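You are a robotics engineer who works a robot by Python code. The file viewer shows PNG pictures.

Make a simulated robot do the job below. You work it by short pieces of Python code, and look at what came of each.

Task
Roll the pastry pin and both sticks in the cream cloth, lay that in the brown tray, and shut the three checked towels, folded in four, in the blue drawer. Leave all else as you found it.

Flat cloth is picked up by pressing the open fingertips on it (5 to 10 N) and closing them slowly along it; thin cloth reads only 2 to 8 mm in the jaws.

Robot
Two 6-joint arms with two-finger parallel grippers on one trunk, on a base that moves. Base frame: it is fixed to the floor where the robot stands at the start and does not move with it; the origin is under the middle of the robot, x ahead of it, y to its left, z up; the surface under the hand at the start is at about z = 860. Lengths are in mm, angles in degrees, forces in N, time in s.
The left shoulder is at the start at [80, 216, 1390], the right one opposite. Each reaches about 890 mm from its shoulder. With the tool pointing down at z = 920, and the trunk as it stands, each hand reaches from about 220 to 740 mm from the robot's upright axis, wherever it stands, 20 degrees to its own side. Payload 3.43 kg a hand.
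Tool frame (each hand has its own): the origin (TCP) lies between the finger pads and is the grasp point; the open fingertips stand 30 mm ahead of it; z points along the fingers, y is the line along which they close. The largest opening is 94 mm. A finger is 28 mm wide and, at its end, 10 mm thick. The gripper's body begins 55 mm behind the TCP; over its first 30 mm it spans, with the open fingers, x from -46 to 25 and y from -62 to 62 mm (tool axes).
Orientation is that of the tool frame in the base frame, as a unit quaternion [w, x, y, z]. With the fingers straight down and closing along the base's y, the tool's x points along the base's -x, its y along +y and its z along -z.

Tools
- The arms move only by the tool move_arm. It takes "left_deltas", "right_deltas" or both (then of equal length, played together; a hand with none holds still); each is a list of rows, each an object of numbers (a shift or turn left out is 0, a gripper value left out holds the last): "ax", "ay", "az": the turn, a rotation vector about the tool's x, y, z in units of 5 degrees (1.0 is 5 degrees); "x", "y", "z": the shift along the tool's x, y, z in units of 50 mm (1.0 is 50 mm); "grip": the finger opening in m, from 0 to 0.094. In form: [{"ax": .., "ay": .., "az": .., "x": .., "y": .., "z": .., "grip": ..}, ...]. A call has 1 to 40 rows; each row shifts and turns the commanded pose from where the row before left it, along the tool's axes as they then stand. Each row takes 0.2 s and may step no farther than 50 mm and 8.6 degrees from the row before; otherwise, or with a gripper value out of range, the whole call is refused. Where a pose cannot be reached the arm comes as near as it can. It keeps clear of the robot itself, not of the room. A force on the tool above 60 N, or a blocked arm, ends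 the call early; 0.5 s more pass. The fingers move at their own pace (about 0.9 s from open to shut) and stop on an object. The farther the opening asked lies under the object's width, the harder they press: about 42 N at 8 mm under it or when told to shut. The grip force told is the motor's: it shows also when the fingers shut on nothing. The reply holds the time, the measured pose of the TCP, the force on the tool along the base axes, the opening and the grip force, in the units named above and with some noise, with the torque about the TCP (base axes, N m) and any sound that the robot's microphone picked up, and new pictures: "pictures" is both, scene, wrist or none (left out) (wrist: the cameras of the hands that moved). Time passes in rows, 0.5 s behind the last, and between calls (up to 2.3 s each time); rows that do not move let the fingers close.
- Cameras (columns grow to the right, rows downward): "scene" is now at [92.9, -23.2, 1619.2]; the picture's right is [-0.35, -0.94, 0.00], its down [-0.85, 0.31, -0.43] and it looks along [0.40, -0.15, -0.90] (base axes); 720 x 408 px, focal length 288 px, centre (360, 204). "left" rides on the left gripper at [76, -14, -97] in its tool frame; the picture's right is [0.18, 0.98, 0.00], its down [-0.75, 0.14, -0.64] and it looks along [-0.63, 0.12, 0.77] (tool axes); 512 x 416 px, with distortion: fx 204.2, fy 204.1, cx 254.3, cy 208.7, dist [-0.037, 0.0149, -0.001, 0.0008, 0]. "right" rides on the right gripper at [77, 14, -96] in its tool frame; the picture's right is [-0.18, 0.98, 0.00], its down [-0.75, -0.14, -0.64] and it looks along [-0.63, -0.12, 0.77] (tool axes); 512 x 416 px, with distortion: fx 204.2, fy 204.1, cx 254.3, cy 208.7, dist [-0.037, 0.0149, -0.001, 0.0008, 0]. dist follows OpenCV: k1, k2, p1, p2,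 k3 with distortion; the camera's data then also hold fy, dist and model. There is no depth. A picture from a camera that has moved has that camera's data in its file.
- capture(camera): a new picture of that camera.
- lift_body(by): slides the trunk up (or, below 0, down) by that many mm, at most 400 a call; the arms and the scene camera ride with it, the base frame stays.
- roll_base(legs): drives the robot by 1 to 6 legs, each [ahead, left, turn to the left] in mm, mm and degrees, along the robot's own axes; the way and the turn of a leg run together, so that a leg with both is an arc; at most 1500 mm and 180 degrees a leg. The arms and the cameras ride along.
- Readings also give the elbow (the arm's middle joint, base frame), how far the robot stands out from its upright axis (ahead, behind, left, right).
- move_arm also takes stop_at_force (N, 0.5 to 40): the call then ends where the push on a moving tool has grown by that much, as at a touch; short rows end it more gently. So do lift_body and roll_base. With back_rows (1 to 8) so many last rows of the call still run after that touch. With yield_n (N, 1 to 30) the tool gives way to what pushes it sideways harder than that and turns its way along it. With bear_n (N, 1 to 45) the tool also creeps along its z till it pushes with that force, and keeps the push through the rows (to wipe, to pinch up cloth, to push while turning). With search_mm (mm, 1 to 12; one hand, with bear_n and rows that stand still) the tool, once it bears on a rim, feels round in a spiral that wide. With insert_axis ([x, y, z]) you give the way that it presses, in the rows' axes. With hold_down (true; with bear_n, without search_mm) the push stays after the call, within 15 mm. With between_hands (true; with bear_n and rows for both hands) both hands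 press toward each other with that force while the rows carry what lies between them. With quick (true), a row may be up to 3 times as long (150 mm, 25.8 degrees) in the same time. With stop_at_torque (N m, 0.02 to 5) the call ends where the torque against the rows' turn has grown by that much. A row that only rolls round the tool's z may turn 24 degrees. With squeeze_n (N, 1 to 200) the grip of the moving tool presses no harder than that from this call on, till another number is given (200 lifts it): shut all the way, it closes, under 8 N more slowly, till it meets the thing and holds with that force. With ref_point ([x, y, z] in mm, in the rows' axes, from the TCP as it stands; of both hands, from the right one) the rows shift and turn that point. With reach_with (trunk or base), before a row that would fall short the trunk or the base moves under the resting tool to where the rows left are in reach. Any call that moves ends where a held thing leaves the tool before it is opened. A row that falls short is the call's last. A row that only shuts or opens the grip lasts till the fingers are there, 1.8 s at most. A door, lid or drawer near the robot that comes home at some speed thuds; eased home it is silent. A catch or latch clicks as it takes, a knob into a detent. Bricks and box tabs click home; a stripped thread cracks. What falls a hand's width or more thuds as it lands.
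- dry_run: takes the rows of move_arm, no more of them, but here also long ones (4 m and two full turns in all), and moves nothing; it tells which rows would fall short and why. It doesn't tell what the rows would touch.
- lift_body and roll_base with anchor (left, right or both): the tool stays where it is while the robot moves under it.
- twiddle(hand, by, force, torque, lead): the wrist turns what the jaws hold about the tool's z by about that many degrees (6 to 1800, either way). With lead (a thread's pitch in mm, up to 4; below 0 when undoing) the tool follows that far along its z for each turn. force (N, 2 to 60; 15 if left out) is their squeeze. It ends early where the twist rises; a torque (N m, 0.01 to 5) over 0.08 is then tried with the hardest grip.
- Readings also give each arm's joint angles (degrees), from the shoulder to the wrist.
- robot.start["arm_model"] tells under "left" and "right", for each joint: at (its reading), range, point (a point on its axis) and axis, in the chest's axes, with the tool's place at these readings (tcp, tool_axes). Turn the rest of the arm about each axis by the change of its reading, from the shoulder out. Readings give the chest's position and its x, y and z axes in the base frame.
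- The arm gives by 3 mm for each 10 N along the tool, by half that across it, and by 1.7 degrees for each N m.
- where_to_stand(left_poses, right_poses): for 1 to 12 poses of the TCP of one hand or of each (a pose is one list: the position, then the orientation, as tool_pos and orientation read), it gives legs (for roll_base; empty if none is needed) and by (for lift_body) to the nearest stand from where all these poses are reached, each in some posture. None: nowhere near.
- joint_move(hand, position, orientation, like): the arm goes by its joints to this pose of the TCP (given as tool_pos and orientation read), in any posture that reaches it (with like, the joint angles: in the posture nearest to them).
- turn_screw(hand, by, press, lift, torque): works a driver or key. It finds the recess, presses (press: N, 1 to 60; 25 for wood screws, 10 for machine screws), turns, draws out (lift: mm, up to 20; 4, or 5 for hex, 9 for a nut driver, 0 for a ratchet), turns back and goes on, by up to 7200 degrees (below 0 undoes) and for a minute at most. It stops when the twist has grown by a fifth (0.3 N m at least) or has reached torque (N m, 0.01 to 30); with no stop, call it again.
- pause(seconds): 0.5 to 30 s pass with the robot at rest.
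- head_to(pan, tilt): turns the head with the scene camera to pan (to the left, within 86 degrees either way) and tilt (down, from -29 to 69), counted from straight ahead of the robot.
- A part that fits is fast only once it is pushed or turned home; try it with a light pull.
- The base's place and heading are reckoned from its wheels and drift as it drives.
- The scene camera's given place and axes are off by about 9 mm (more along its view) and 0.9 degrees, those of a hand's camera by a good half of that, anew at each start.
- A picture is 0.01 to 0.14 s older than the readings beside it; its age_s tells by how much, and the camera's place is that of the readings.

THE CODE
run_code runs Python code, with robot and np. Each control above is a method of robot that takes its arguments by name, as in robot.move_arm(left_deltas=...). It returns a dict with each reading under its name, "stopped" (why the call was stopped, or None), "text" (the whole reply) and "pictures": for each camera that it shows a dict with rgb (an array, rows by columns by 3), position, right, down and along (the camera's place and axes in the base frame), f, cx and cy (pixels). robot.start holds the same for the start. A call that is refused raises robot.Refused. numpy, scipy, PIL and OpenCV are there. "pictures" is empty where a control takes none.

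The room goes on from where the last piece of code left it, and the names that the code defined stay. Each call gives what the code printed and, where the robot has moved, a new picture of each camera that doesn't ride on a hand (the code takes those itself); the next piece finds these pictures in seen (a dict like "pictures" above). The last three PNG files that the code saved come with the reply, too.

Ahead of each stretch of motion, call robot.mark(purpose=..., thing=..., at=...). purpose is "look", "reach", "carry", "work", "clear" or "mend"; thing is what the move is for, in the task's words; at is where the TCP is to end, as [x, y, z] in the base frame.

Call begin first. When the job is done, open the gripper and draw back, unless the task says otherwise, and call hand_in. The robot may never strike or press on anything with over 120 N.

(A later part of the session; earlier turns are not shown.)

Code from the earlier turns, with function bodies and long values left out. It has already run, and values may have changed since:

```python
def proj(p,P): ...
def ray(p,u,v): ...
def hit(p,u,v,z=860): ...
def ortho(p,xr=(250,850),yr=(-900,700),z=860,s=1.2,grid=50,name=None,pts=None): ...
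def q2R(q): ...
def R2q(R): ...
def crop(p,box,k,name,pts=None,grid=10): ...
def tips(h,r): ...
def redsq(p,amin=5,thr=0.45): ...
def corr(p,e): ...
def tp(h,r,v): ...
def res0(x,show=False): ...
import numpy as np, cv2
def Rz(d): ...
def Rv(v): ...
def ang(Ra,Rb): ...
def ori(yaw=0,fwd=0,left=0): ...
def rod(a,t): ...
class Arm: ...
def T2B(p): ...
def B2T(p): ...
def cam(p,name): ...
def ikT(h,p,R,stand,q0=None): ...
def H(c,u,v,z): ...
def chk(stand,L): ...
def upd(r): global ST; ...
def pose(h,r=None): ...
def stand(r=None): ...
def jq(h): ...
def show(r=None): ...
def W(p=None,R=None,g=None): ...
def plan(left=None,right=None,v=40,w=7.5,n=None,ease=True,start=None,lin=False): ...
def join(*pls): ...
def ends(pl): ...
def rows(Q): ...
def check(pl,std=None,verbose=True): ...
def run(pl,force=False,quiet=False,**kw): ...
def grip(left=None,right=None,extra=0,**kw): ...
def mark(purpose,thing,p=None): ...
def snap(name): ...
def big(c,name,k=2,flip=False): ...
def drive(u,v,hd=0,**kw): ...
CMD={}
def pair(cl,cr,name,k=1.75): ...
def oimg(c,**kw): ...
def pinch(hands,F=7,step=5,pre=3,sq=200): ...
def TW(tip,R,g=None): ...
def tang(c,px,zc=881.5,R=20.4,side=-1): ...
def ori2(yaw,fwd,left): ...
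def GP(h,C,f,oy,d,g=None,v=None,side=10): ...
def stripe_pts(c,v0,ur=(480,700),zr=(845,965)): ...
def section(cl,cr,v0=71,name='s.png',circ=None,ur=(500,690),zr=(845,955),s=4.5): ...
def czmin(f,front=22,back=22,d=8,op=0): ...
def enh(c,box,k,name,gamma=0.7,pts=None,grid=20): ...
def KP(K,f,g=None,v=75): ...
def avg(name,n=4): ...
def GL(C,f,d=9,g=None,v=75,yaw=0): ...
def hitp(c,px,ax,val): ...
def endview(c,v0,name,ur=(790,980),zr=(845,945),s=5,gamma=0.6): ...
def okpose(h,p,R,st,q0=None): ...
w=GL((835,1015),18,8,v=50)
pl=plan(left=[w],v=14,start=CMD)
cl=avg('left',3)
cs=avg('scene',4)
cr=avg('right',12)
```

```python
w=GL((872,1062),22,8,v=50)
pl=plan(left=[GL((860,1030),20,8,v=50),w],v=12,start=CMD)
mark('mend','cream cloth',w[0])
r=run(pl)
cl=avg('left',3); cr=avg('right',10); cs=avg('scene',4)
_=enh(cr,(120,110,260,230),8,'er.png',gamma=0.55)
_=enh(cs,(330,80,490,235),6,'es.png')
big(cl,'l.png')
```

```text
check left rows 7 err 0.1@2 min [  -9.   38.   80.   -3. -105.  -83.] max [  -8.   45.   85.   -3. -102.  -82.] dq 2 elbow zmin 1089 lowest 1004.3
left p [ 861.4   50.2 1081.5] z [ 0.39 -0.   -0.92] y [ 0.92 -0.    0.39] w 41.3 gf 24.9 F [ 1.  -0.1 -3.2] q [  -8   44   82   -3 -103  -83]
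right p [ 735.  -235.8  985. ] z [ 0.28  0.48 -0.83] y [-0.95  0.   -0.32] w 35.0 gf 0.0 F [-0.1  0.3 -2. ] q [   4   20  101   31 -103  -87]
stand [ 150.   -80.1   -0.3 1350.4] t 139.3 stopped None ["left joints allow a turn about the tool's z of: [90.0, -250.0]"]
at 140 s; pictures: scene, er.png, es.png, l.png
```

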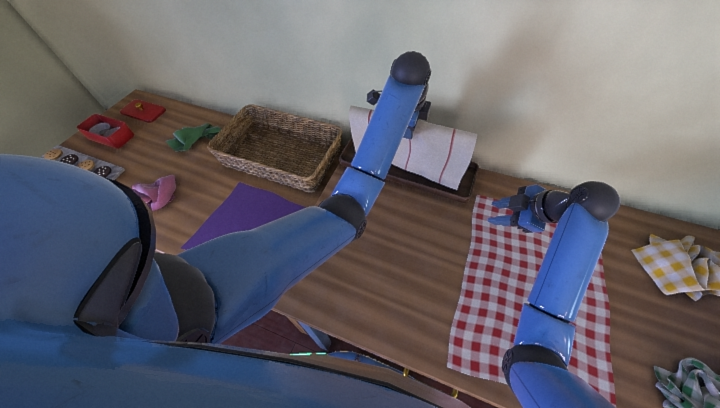

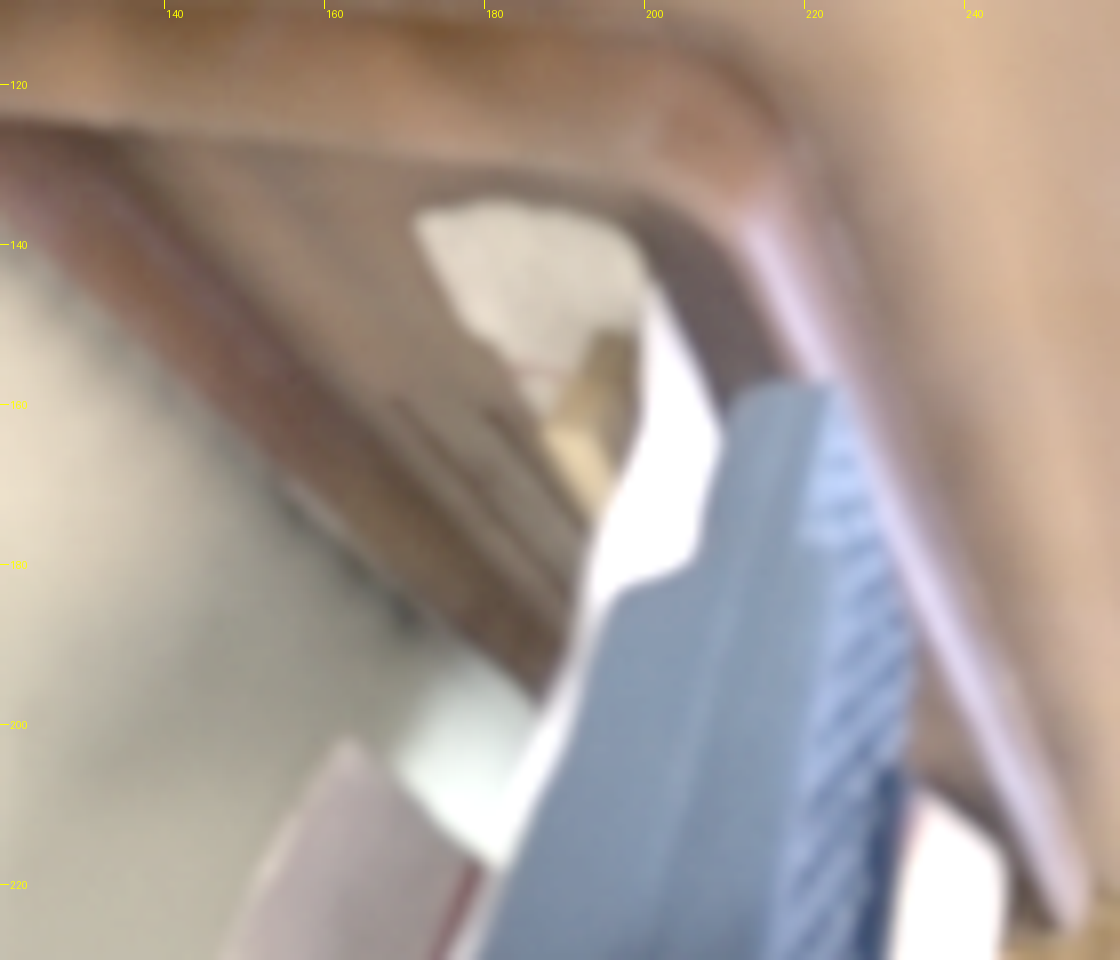

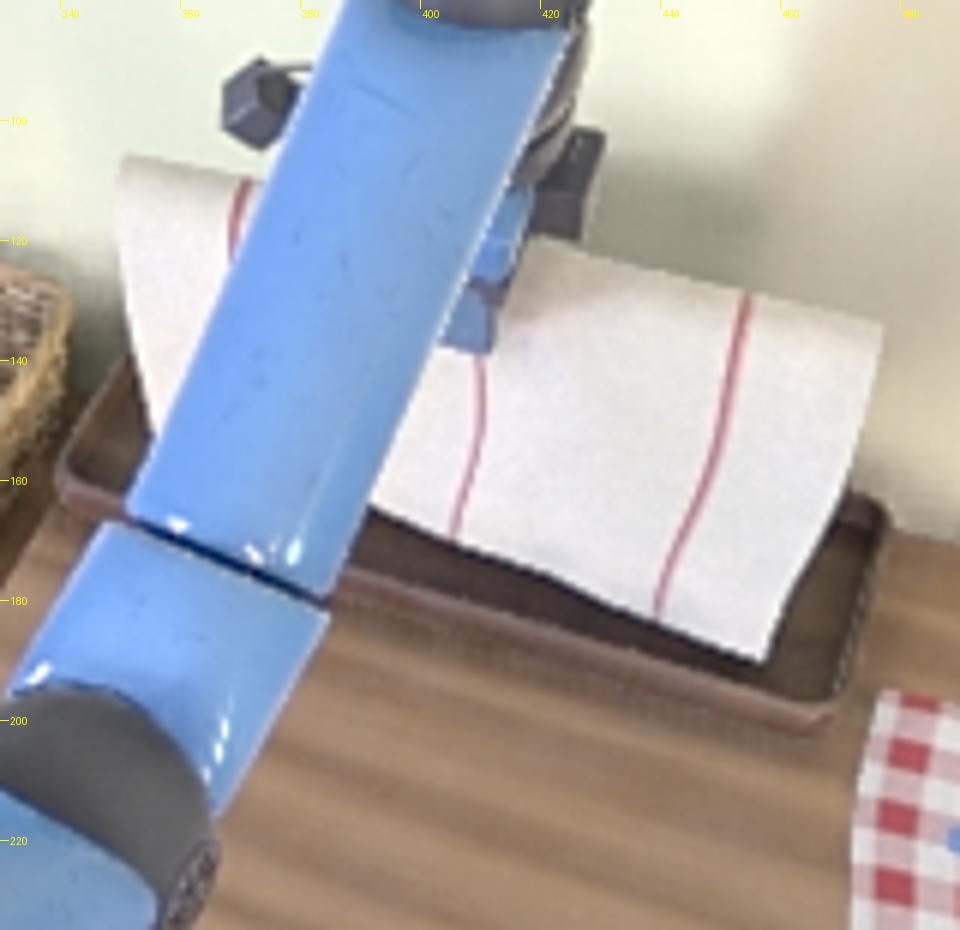

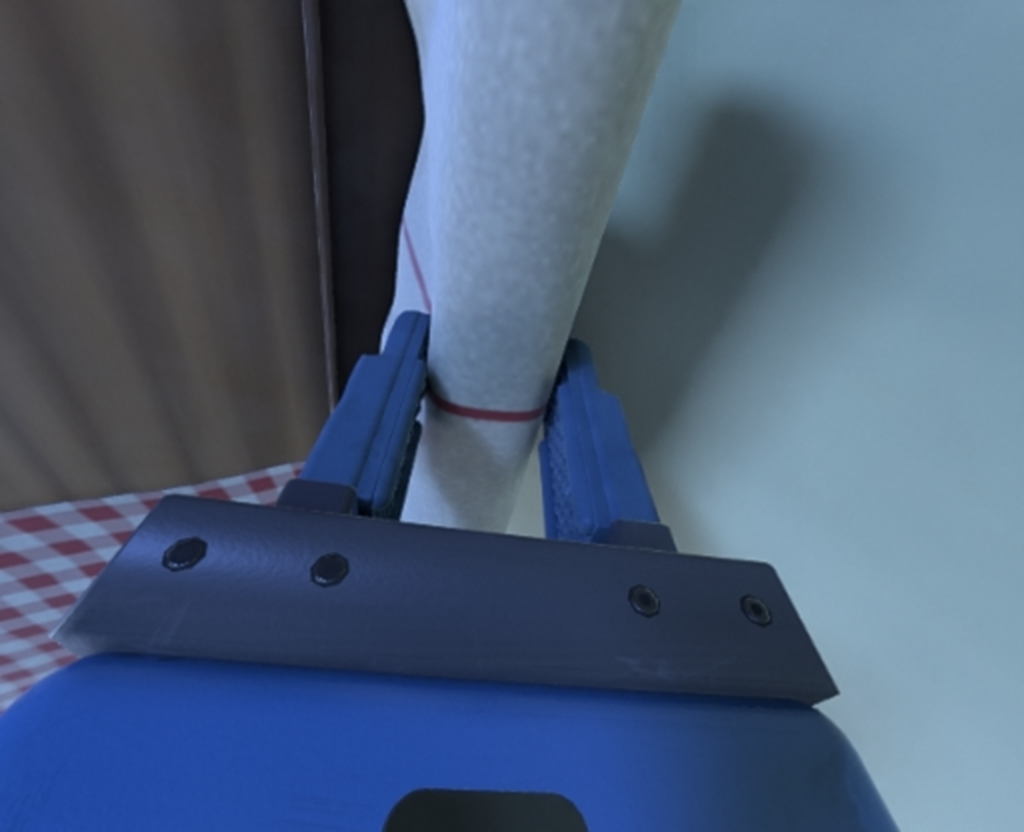

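```python
for px in [(195,152),(193,156),(188,163),(192,163),(198,160),(198,152)]:
    print(px, hitp(cr,px,1,-85))
for px in [(172,136),(181,134),(198,138),(200,145),(163,202)]:
    print(px, hitp(cr,px,1,-130))
st=stand()
for tz in [1350,1280,1200]:
    s2=(st[0],st[1],st[2],tz)
    for side in [25,35]:
      for fw in [0,6,12]:
        R=ori2(90,fw,side)
        res=[]
        for v in [-50,-20]:
            ok=[u for u in range(800,960,10) if okpose('right',np.array([u,v,872.])-R[:,2]*22,R,s2)]
            res.append(ok[-1] if ok else None)
        print(tz,side,fw,res)
```

```text
(195, 152) [892. -85. 861.]
(193, 156) [893. -85. 869.]
(188, 163) [897. -85. 883.]
(192, 163) [890. -85. 882.]
(198, 160) [881. -85. 875.]
(198, 152) [887. -85. 860.]
(172, 136) [ 907. -130.  867.]
(181, 134) [ 893. -130.  862.]
(198, 138) [ 864. -130.  866.]
(200, 145) [ 856. -130.  878.]
(163, 202) [ 877. -130.  969.]
1350 25 0 [830, 830]
1350 25 6 [860, 850]
1350 25 12 [880, 870]
1350 35 0 [830, 830]
1350 35 6 [850, 850]
1350 35 12 [870, 860]
1280 25 0 [860, 850]
1280 25 6 [880, 870]
1280 25 12 [900, 890]
1280 35 0 [860, 860]
1280 35 6 [880, 870]
1280 35 12 [900, 890]
1200 25 0 [880, 870]
1200 25 6 [900, 900]
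1200 25 12 [920, 920]
1200 35 0 [880, 880]
1200 35 6 [900, 900]
1200 35 12 [920, 920]
at 140 s; pictures: none, as the robot has not moved
```

```python
w=GL((765,1085),34,8,v=50)
pl=plan(left=[GL((820,1062),28,8,v=50),w],v=14,start=CMD)
mark('mend','cream cloth',w[0])
r=run(pl)
cl=avg('left',3); cr=avg('right',10); cs=avg('scene',4)
_=enh(cr,(120,110,280,240),7,'er.png',gamma=0.55)
_=enh(cs,(310,80,510,255),5,'es.png')
big(cl,'l.png')
```

```text
check left rows 10 err 0.2@9 min [ -11.   26.   80.   -7. -109.  -83.] max [  -8.   45.  116.   -3. -103.  -82.] dq 5 elbow zmin 1042 lowest 1050.1
left p [ 750.1   50.2 1100.5] z [ 0.57 -0.   -0.82] y [ 0.82 -0.    0.57] w 41.3 gf 24.5 F [ 3.4  0.8 -3.1] q [ -12   25  117   -7 -108  -82]
right p [ 734.8 -235.9  985.1] z [ 0.28  0.48 -0.83] y [-0.95  0.   -0.32] w 35.0 gf 0.0 F [ 0.   0.3 -1.9] q [   4   20  101   31 -103  -87]
stand [ 149.7  -80.    -0.3 1350.4] t 142.4 stopped None ["left joints allow a turn about the tool's z of: [90.0, -250.0]"]
at 143 s; pictures: scene, er.png, es.png, l.png
```

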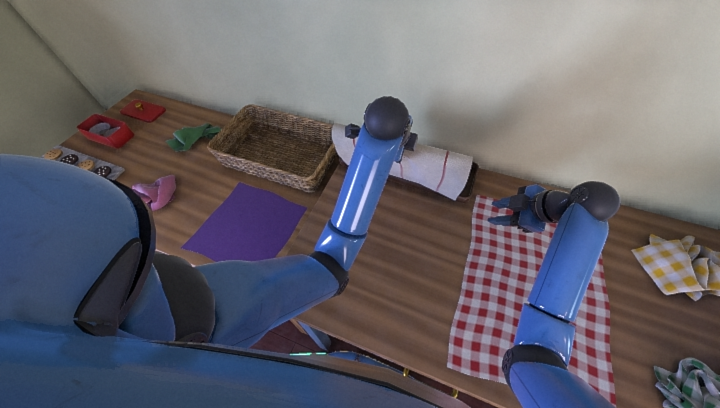

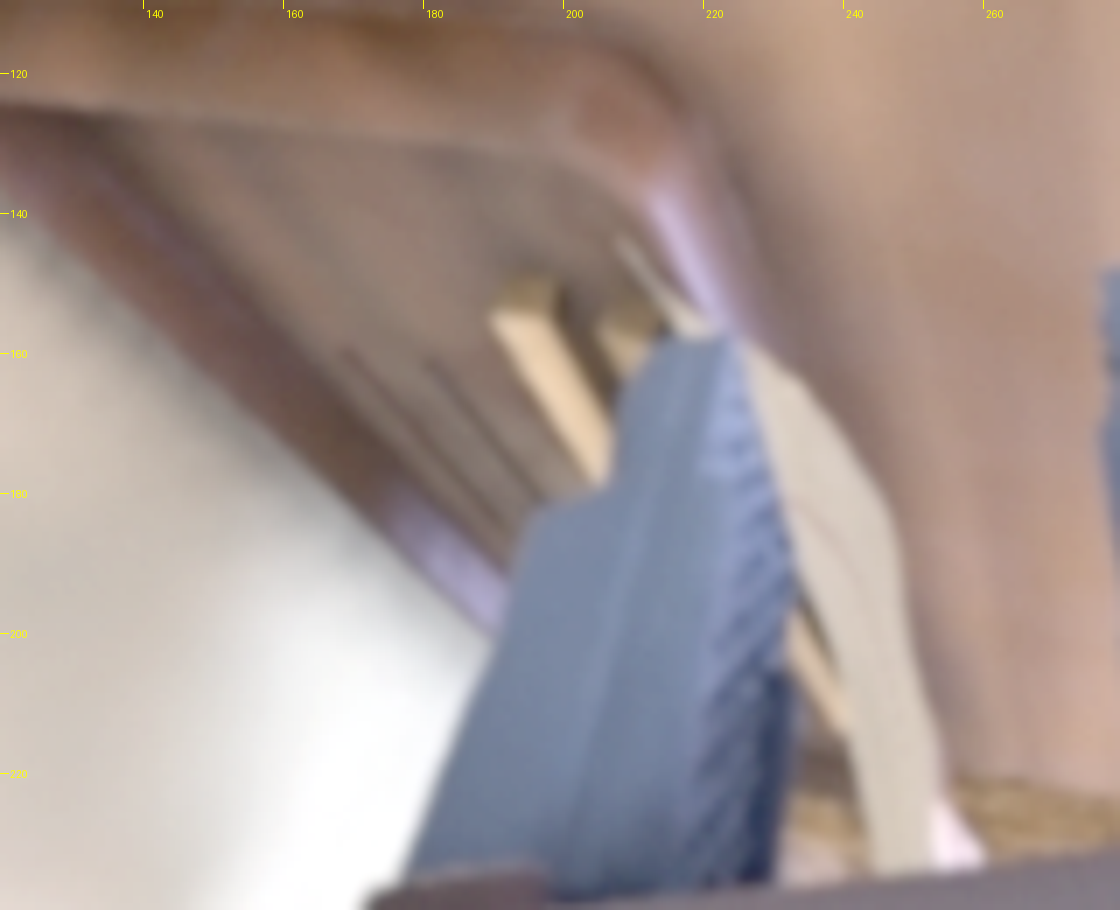

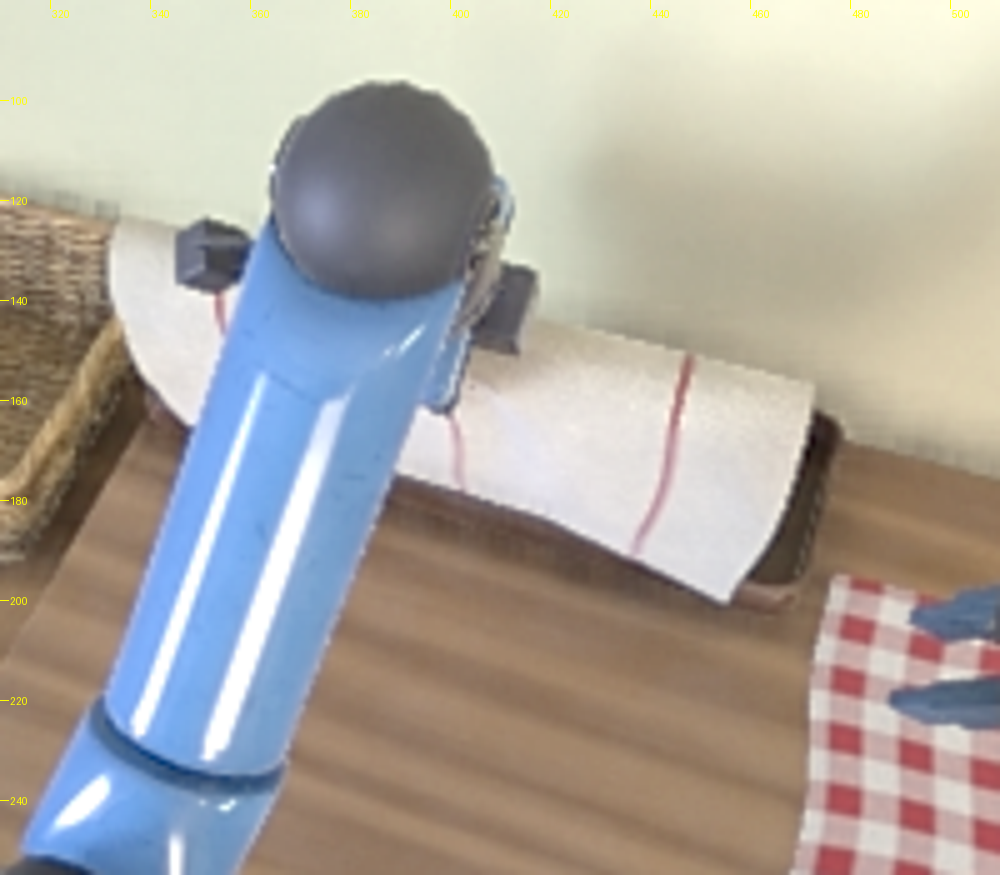

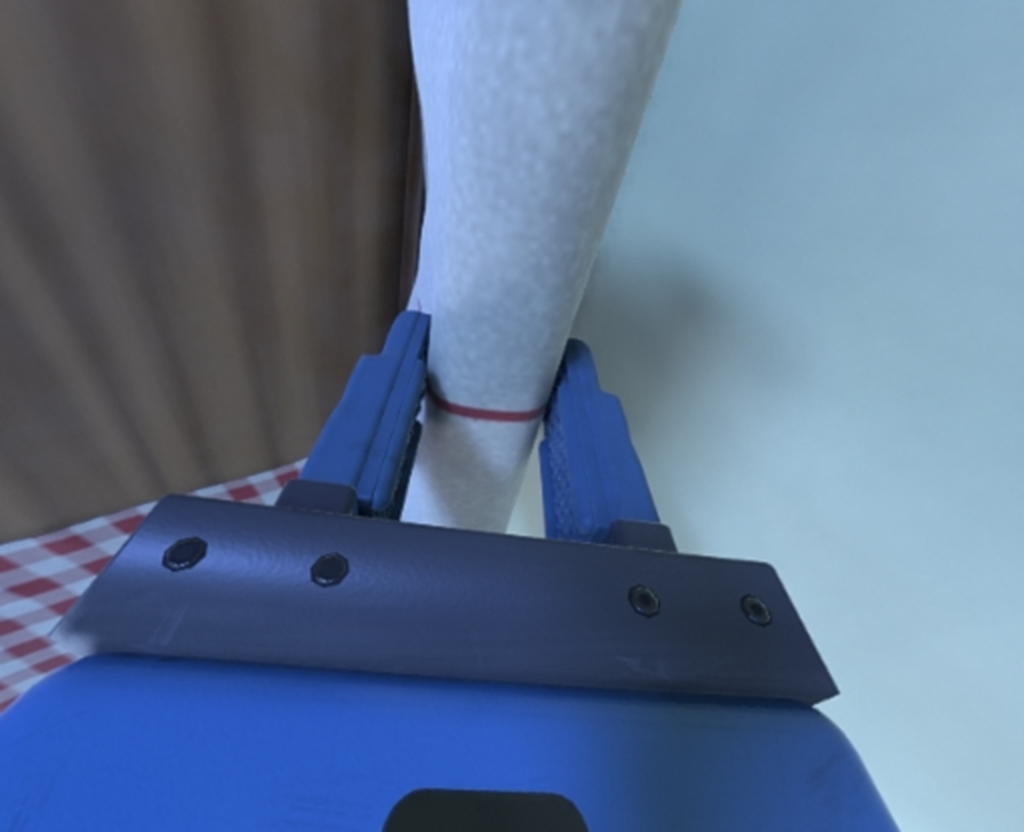

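```python
for px in [(189,155),(197,154),(205,157),(212,156)]:
    print(px, hit(cr,*px,878))
st=stand()
for tz in [1400,1450,1480,1508]:
    s2=(st[0],st[1],st[2],tz)
    out=[]
    for u in [520,560,590,620,650,680]:
        ok=[f for f in range(-45,61,3) if okpose('left',*GL((u,883),f,5,v=50)[:2],s2,q0=np.array([-10,30,80,-3,-90,-82.]))]
        out.append((u,ok[0],ok[-1]) if ok else (u,None))
    print(tz,out)
```

```text
(189, 155) [ 888.35367479 -101.65905329  878.        ]
(197, 154) [ 871.85052939 -106.89279298  878.        ]
(205, 157) [ 860.8268244  -100.97857753  878.        ]
(212, 156) [ 847.14992223 -105.85744413  878.        ]
1400 [(520, -3, 60), (560, -3, 60), (590, -6, 60), (620, -9, 60), (650, -12, 60), (680, -36, 60)]
1450 [(520, -15, 60), (560, -18, 60), (590, -21, 60), (620, -42, 60), (650, -36, 60), (680, -30, 60)]
1480 [(520, -24, 60), (560, -30, 60), (590, -45, 60), (620, -39, 60), (650, -33, 60), (680, -27, 60)]
1508 [(520, -45, 60), (560, -45, 60), (590, -39, 60), (620, -33, 60), (650, -27, 60), (680, -21, 60)]
at 143 s; pictures: none, as the robot has not moved
```

```python
ws=[GL((700,1035),36,8,v=50),GL((645,965),32,8,v=50),GL((606,886),28,8,v=50)]
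pl=plan(left=ws,v=22,start=CMD)
mark('mend','cream cloth',ws[-1][0])
r=run(pl)
cs=avg('scene',6); cr=avg('right',6); cl=avg('left',3)
_=enh(cs,(270,100,520,300),5,'es.png')
pair(cl,cr,'p.png')
_=ortho(cs,(500,1000),(-250,300),z=870,s=2,grid=50,name='o.png')
```

```text
check left rows 14 err 0.2@1 min [ -17.   -9.  116.   -9. -109.  -82.] max [-11.  26. 129.  -7. -88. -74.] dq 4 elbow zmin 986 lowest 874.2
left p [595.9  49.9 901.1] z [ 0.49 -0.   -0.87] y [0.87 0.   0.49] w 41.3 gf 25.0 F [-2.  -0.8  1.6] q [-17 -10 124  -8 -86 -74]
right p [ 734.2 -236.1  985.2] z [ 0.28  0.48 -0.83] y [-0.95  0.   -0.32] w 35.0 gf 0.1 F [ 0.4  0.2 -2.5] q [   4   20  101   31 -103  -87]
stand [ 149.1  -80.3   -0.4 1350.4] t 145.9 stopped None ["left joints allow a turn about the tool's z of: [90.0, -240.0]"]
at 146 s; pictures: scene, es.png, p.png, o.png
```

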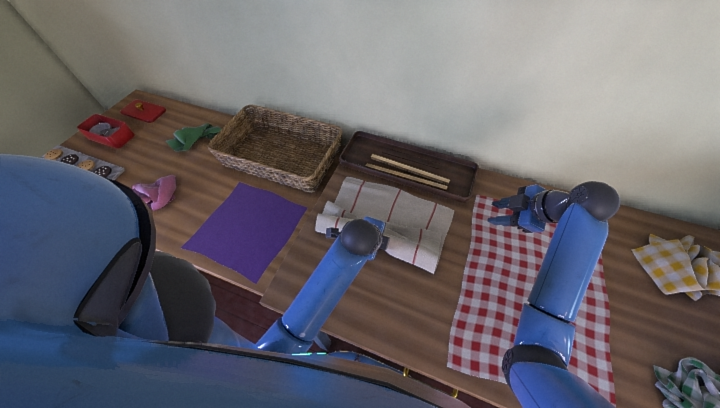

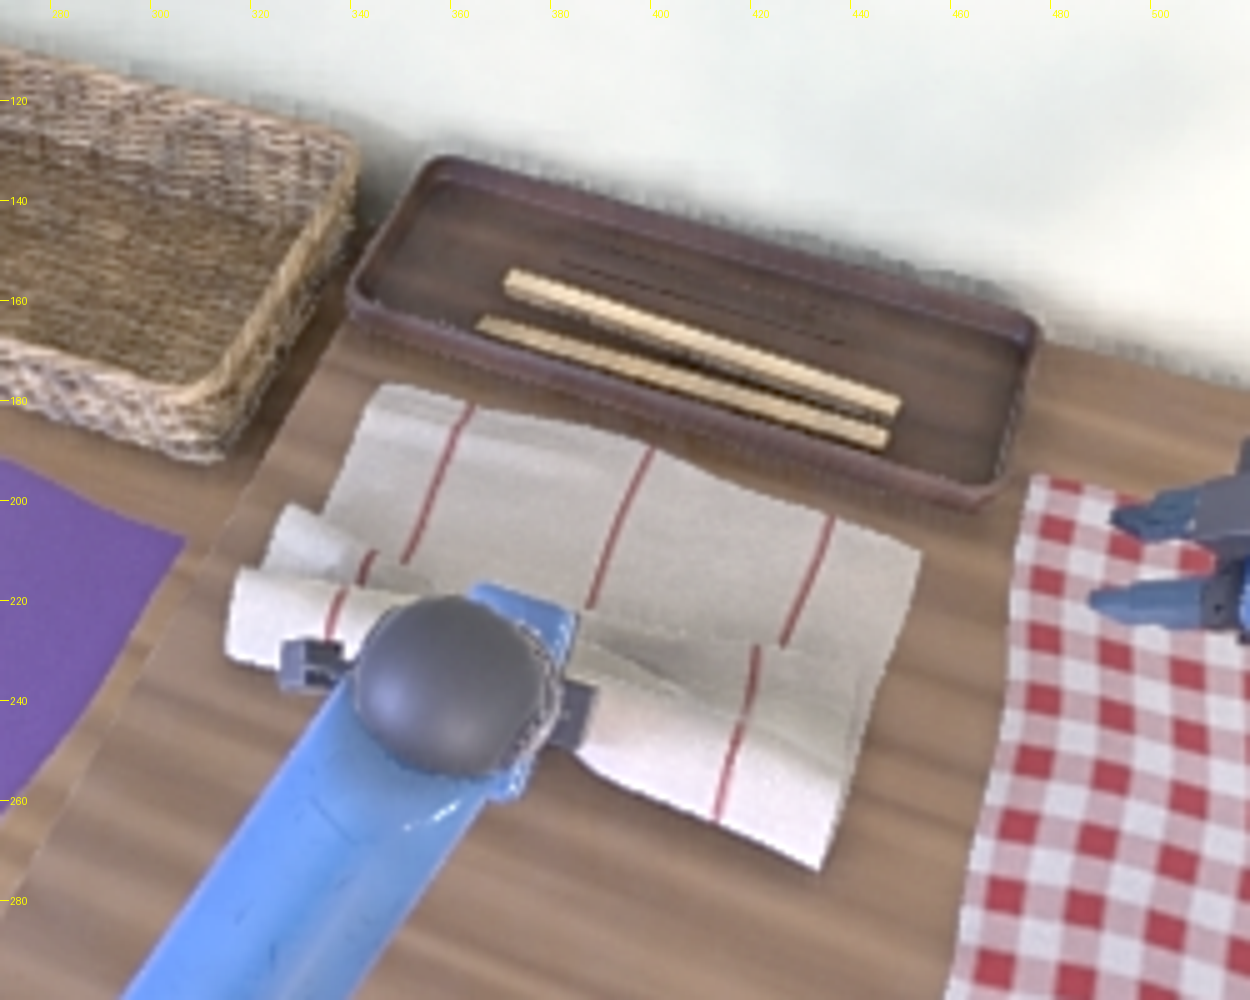

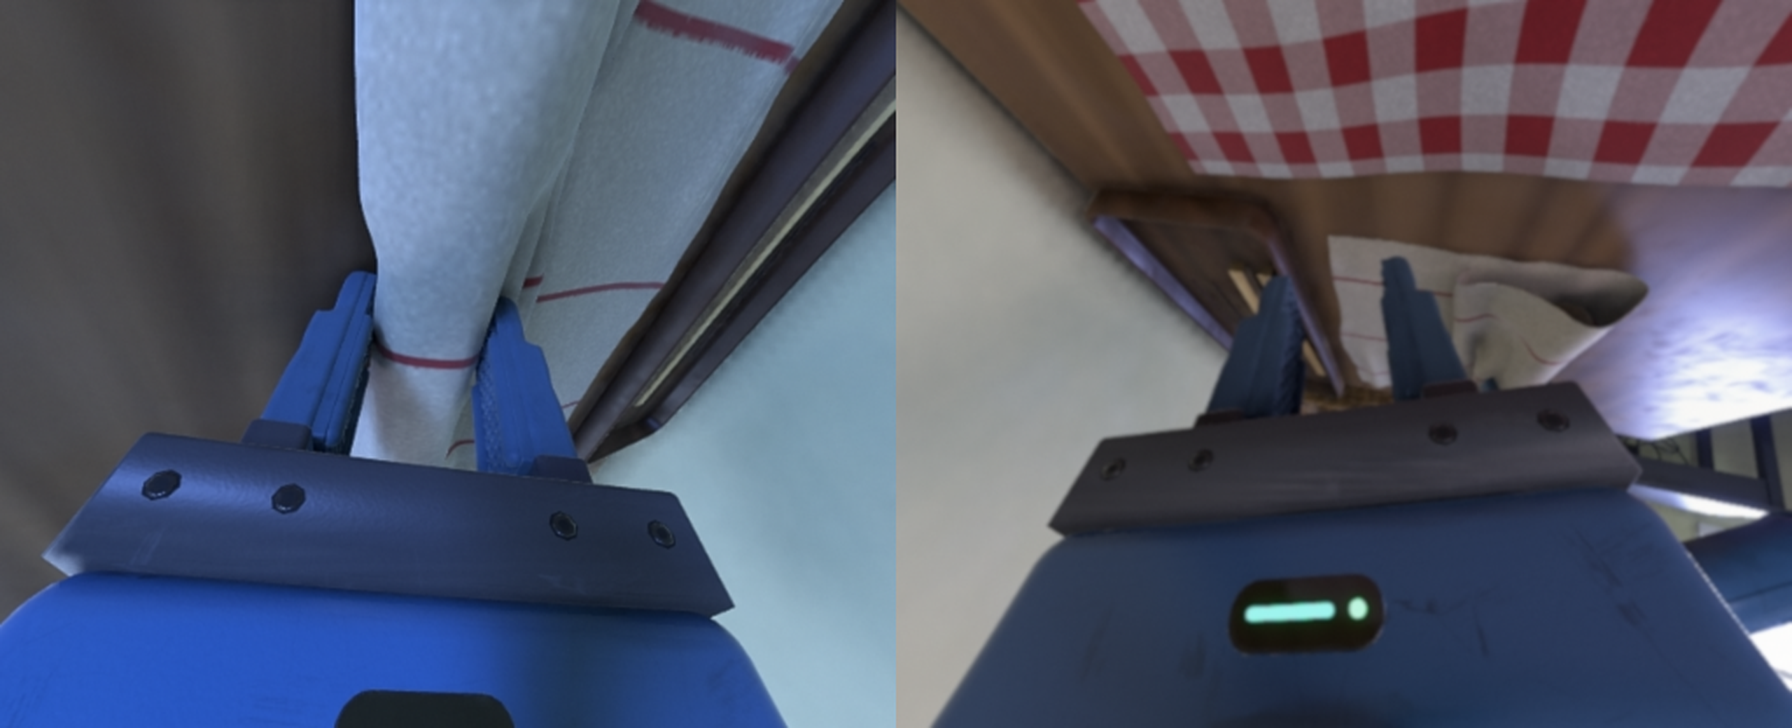

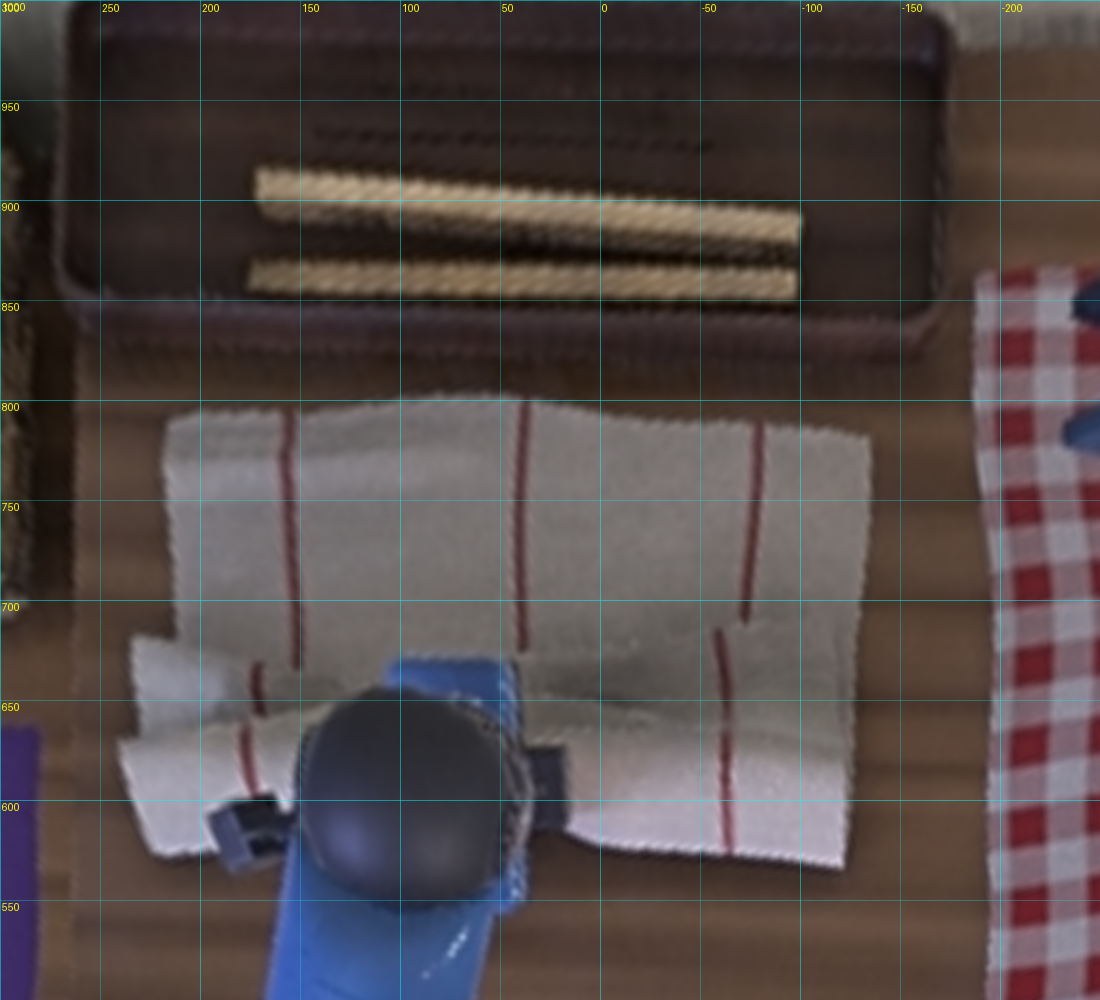

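```python
cr=avg('right',12); cl=avg('left',8)
_=enh(cr,(290,120,450,230),7,'er.png',gamma=0.7)
_=endview(cr,-122,'ev.png',ur=(550,750),zr=(845,940),s=5)
_=enh(cl,(250,0,512,280),4,'el.png',gamma=0.7)
```

```text
at 146 s; pictures: er.png, ev.png, el.png
```

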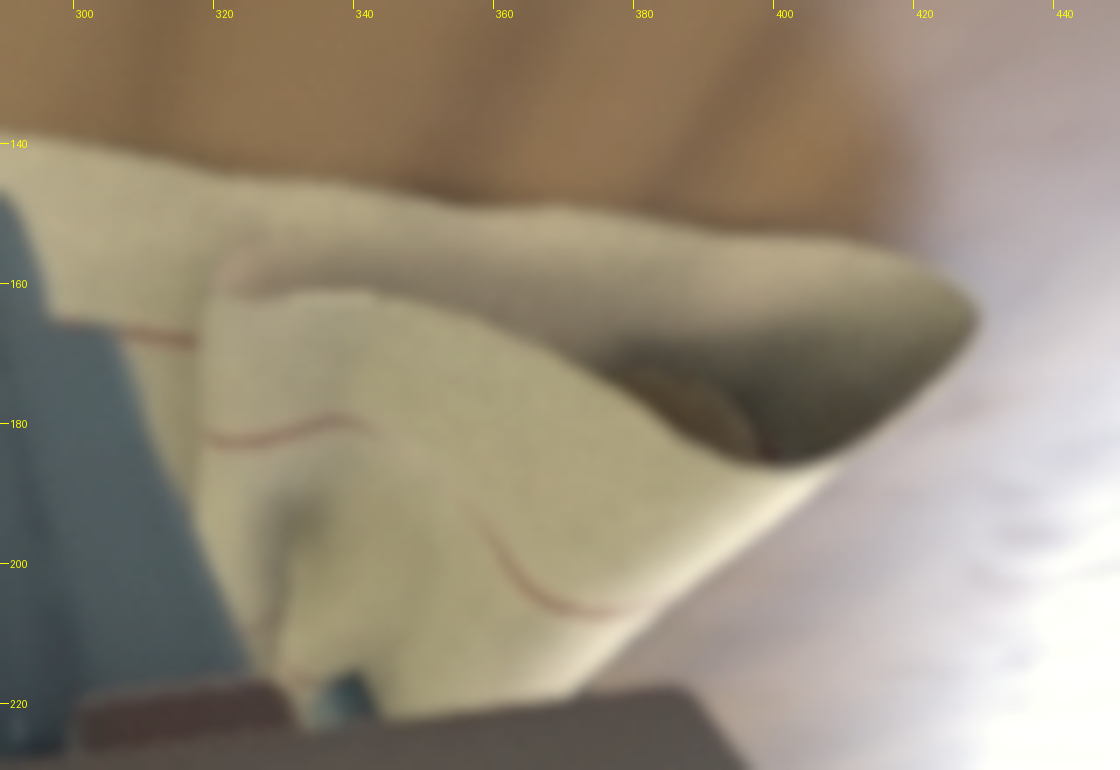

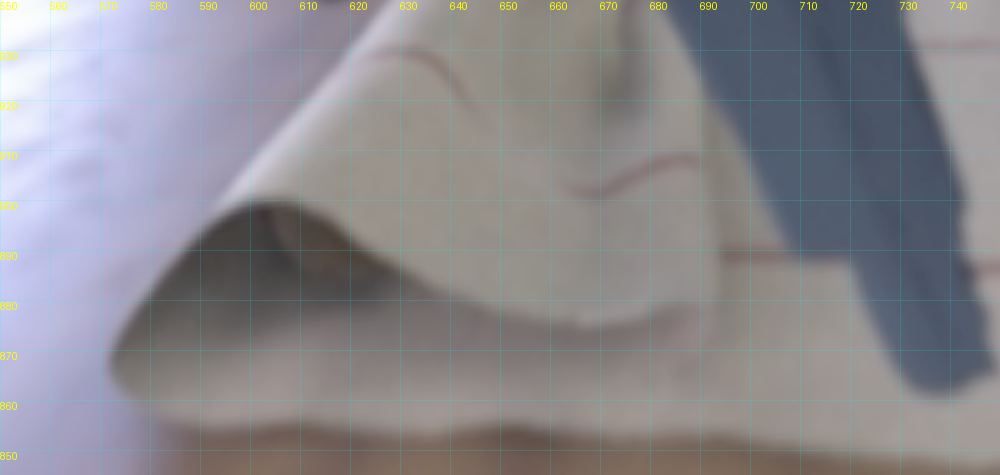

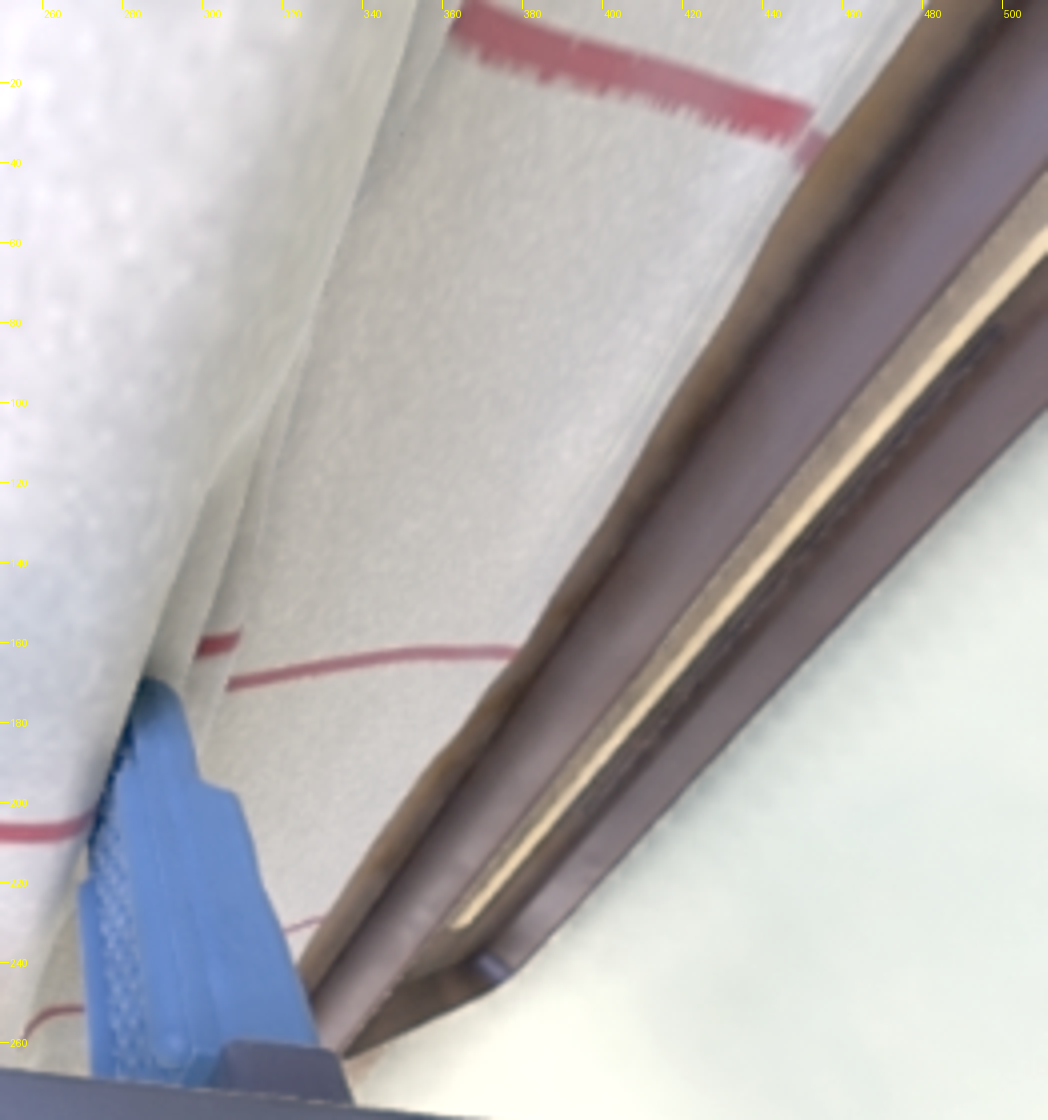

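```python
cs=avg('scene',12)
_=ortho(cs,(810,930),(-130,60),z=878,s=6,grid=10,name='o1.png')
st=stand(); pL,RL=pose('left')[:2]
for tz in [1350,1320,1290,1260]:
    s2=(st[0],st[1],st[2],tz)
    q,e,pts=ikT('left',pL,RL,s2,jq('left'))
    print(tz,'left',np.round(q),round(e,1),np.round(pts[2]),np.round(pts[3]))
    for side in [10,18,25]:
        res=[]
        for fw in [0,4,8,12]:
            R=ori2(90,fw,side)
            ok=[u for u in range(800,960,5) if okpose('right',np.array([u,-45,869.])-R[:,2]*30,R,s2)]
            res.append(ok[-1] if ok else None)
        print('   side',side,res)
```

```text
1350 left [-17. -10. 124.  -8. -86. -74.] 0.0 [205. 143. 987.] [308. 110. 994.]
   side 10 [830, 845, 860, 875]
   side 18 [835, 850, 865, 880]
   side 25 [840, 850, 865, 880]
1320 left [-17.  -8. 128.  -8. -91. -75.] 0.0 [215. 140. 956.] [317. 107. 974.]
   side 10 [840, 855, 870, 885]
   side 18 [845, 860, 875, 890]
   side 25 [850, 865, 880, 890]
1290 left [-17.  -6. 131.  -8. -97. -76.] 0.1 [229. 135. 926.] [329. 104. 955.]
   side 10 [850, 865, 880, 895]
   side 18 [855, 870, 885, 900]
   side 25 [860, 875, 890, 905]
1260 left [ -17.   -3.  135.   -8. -104.  -77.] 0.0 [247. 130. 896.] [343.  99. 936.]
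   side 10 [860, 875, 890, 905]
   side 18 [865, 880, 895, 910]
   side 25 [870, 885, 900, 915]
at 146 s; pictures: o1.png
```

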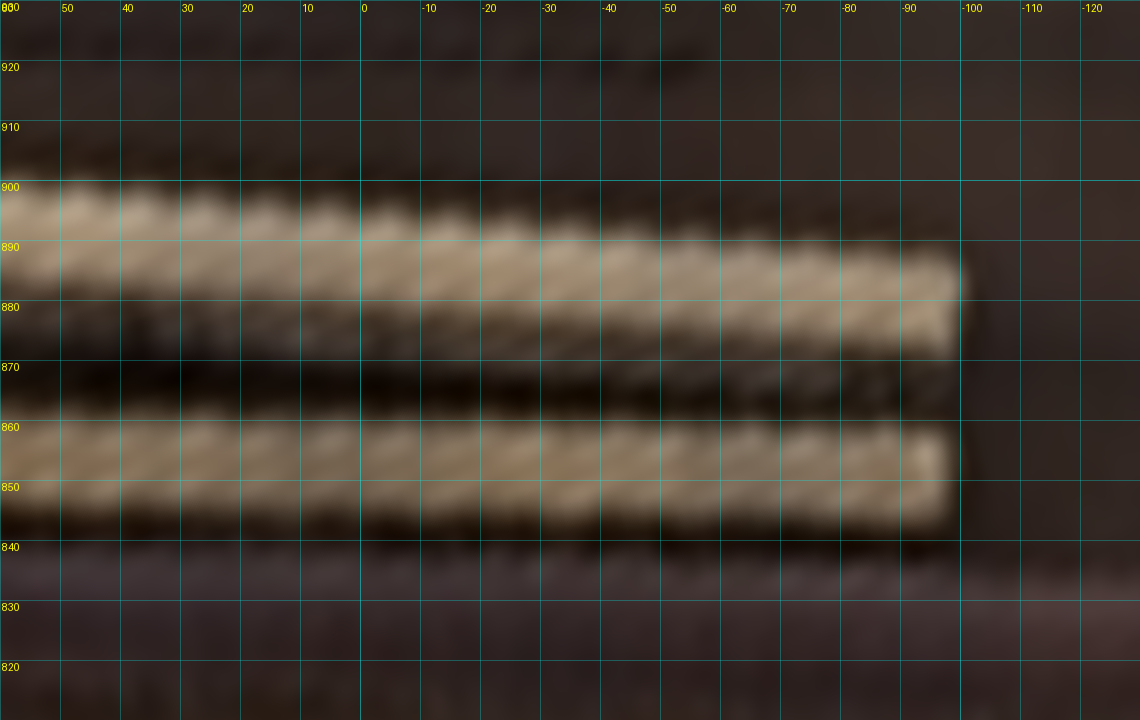

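```python
Rs=ori2(90,6,18)
w=TW((867,-45,966),Rs,50)
mark('reach','sticks',np.array([867,-45,870])-Rs[:,2]*30)
pl=plan(right=[w],v=32)
r=run(pl)
upd(robot.lift_body(by=-60,anchor='left')); show()
cr=avg('right',10); big(cr,'r.png')
_=ortho(cr,(810,930),(-130,60),z=878,s=6,grid=10,name='o1.png')
_=ortho(cr,(810,930),(-130,60),z=888,s=6,grid=10,name='o2.png')
```

```text
check right rows 9 err 0.1@8 min [ -17.   20.   42.   16. -103.  -87.] max [  4.  56. 101.  31. -87. -74.] dq 11 elbow zmin 1024 lowest 945.5
left p [595.9  49.9 901.1] z [ 0.49 -0.   -0.87] y [0.87 0.   0.49] w 41.3 gf 24.9 F [-0.4  0.2  2.1] q [-17 -10 124  -8 -86 -74]
right p [864.3 -54.1 994.5] z [ 0.1   0.31 -0.95] y [-0.99  0.   -0.1 ] w 50.2 gf 0.1 F [0.4 1.1 0.3] q [-16  56  42  16 -88 -74]
stand [ 149.3  -79.8   -0.4 1350.4] t 148.1 stopped None ["right joints allow a turn about the tool's z of: [240.0, -90.0]"]
left p [596.7  50.3 901.1] z [ 0.48 -0.   -0.87] y [0.87 0.   0.48] w 41.3 gf 25.0 F [-1.6  0.8 -0.3] q [-17  -6 132  -8 -98 -76]
right p [865.  -54.5 934.2] z [ 0.1   0.31 -0.95] y [-0.99  0.   -0.11] w 50.2 gf 0.1 F [-0.5 -0.9 -0.2] q [-16  56  42  16 -87 -74]
stand [ 149.8  -80.1   -0.4 1290.1] t 149.5 stopped None []
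at 150 s; pictures: scene, r.png, o1.png, o2.png
```

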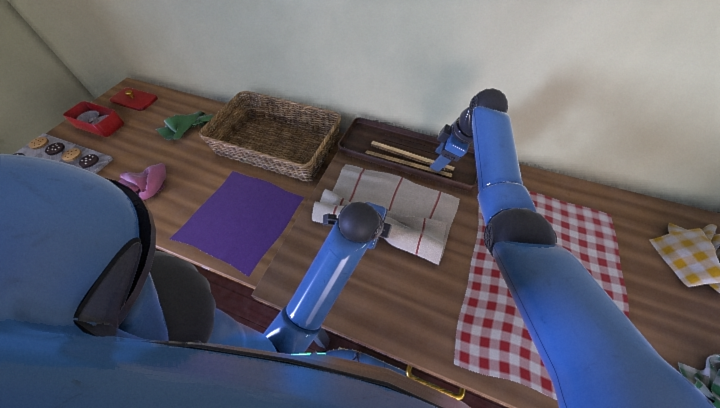

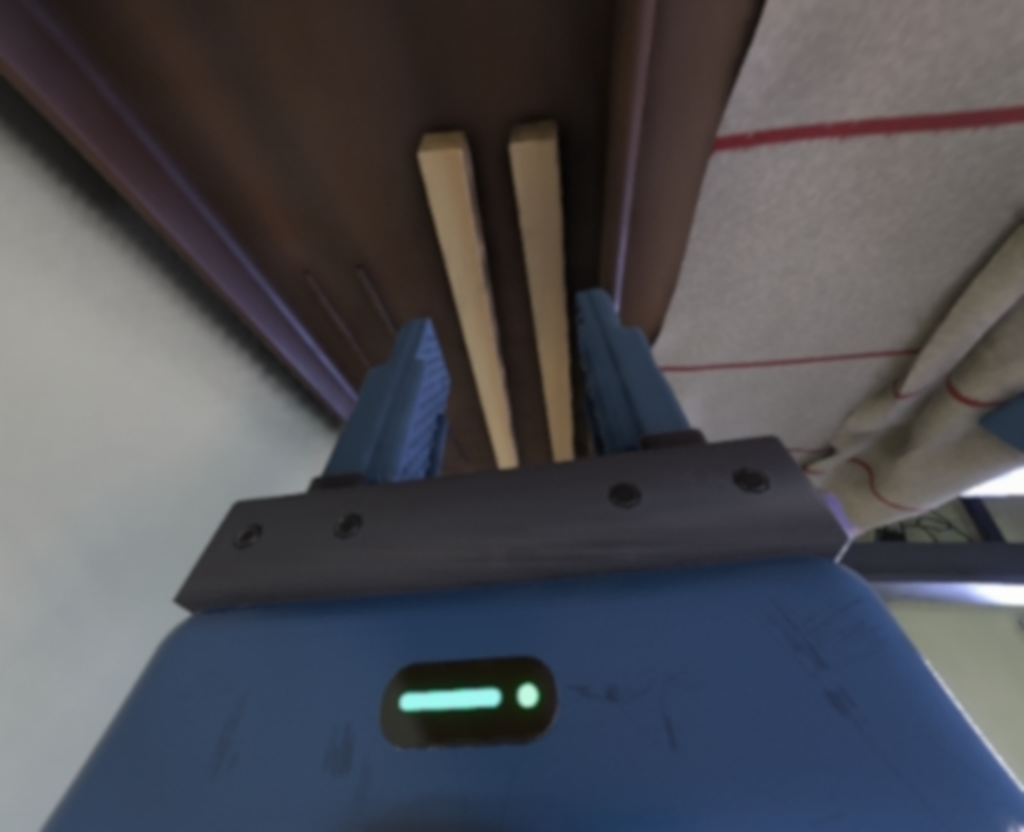

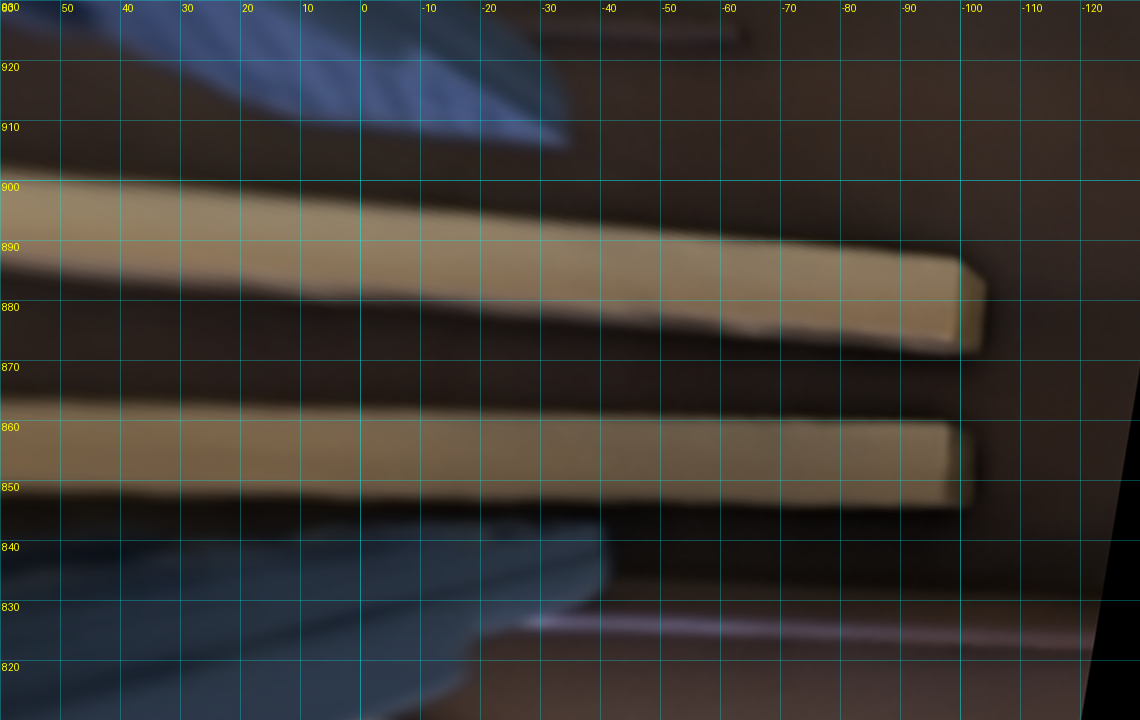

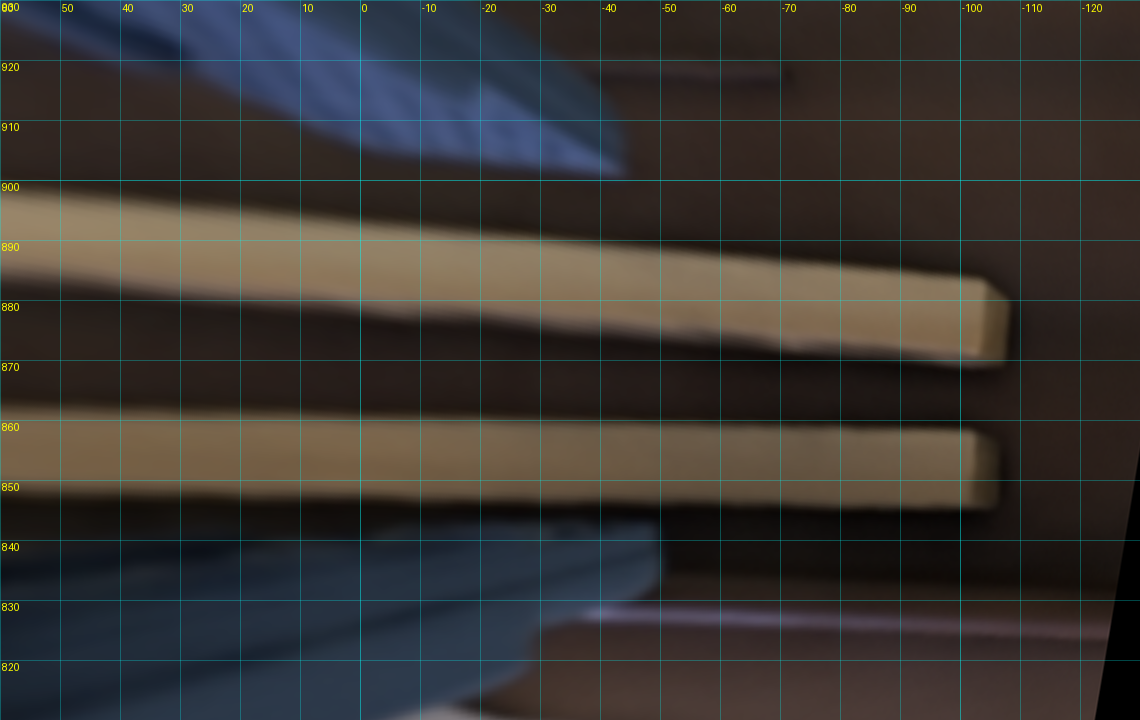

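```python
ws=[TW((871.5,-45,892),Rs,54),TW((871.5,-45,879),Rs,54),TW((874,-45,873),Rs,54)]
pl=plan(right=ws,v=8,start=CMD)
r=run(pl,stop_at_force=8)
cr=avg('right',4); big(cr,'r.png')
```

```text
check right rows 14 err 0.2@12 min [-17.  57.  30.  16. -96. -77.] max [-16.  59.  50.  16. -79. -72.] dq 3 elbow zmin 1126 lowest 865.1
left p [595.9  50.2 901.1] z [ 0.48 -0.   -0.88] y [0.88 0.   0.48] w 41.3 gf 24.9 F [-1.6  0.1 -0.7] q [-17  -6 131  -8 -98 -76]
right p [867.3 -54.1 902. ] z [ 0.1   0.31 -0.94] y [-0.99  0.   -0.1 ] w 53.0 gf 0.1 F [ 0.8  0.9 -0.2] q [-16  58  32  16 -80 -76]
stand [ 148.7  -80.3   -0.3 1290.4] t 151.9 stopped stopped in row 7 (right hand): the force on the tool changed by as much as was asked; the commanded pose now lies on the row's line, as far along as the tool got ["right joints allow a turn about the tool's z of: [240.0, -90.0]", "stopped in row 7 (right hand): the force on the tool changed by as much as was asked; the commanded pose now lies on the row's line, as far along as the tool got"]
at 152 s; pictures: scene, r.png
```

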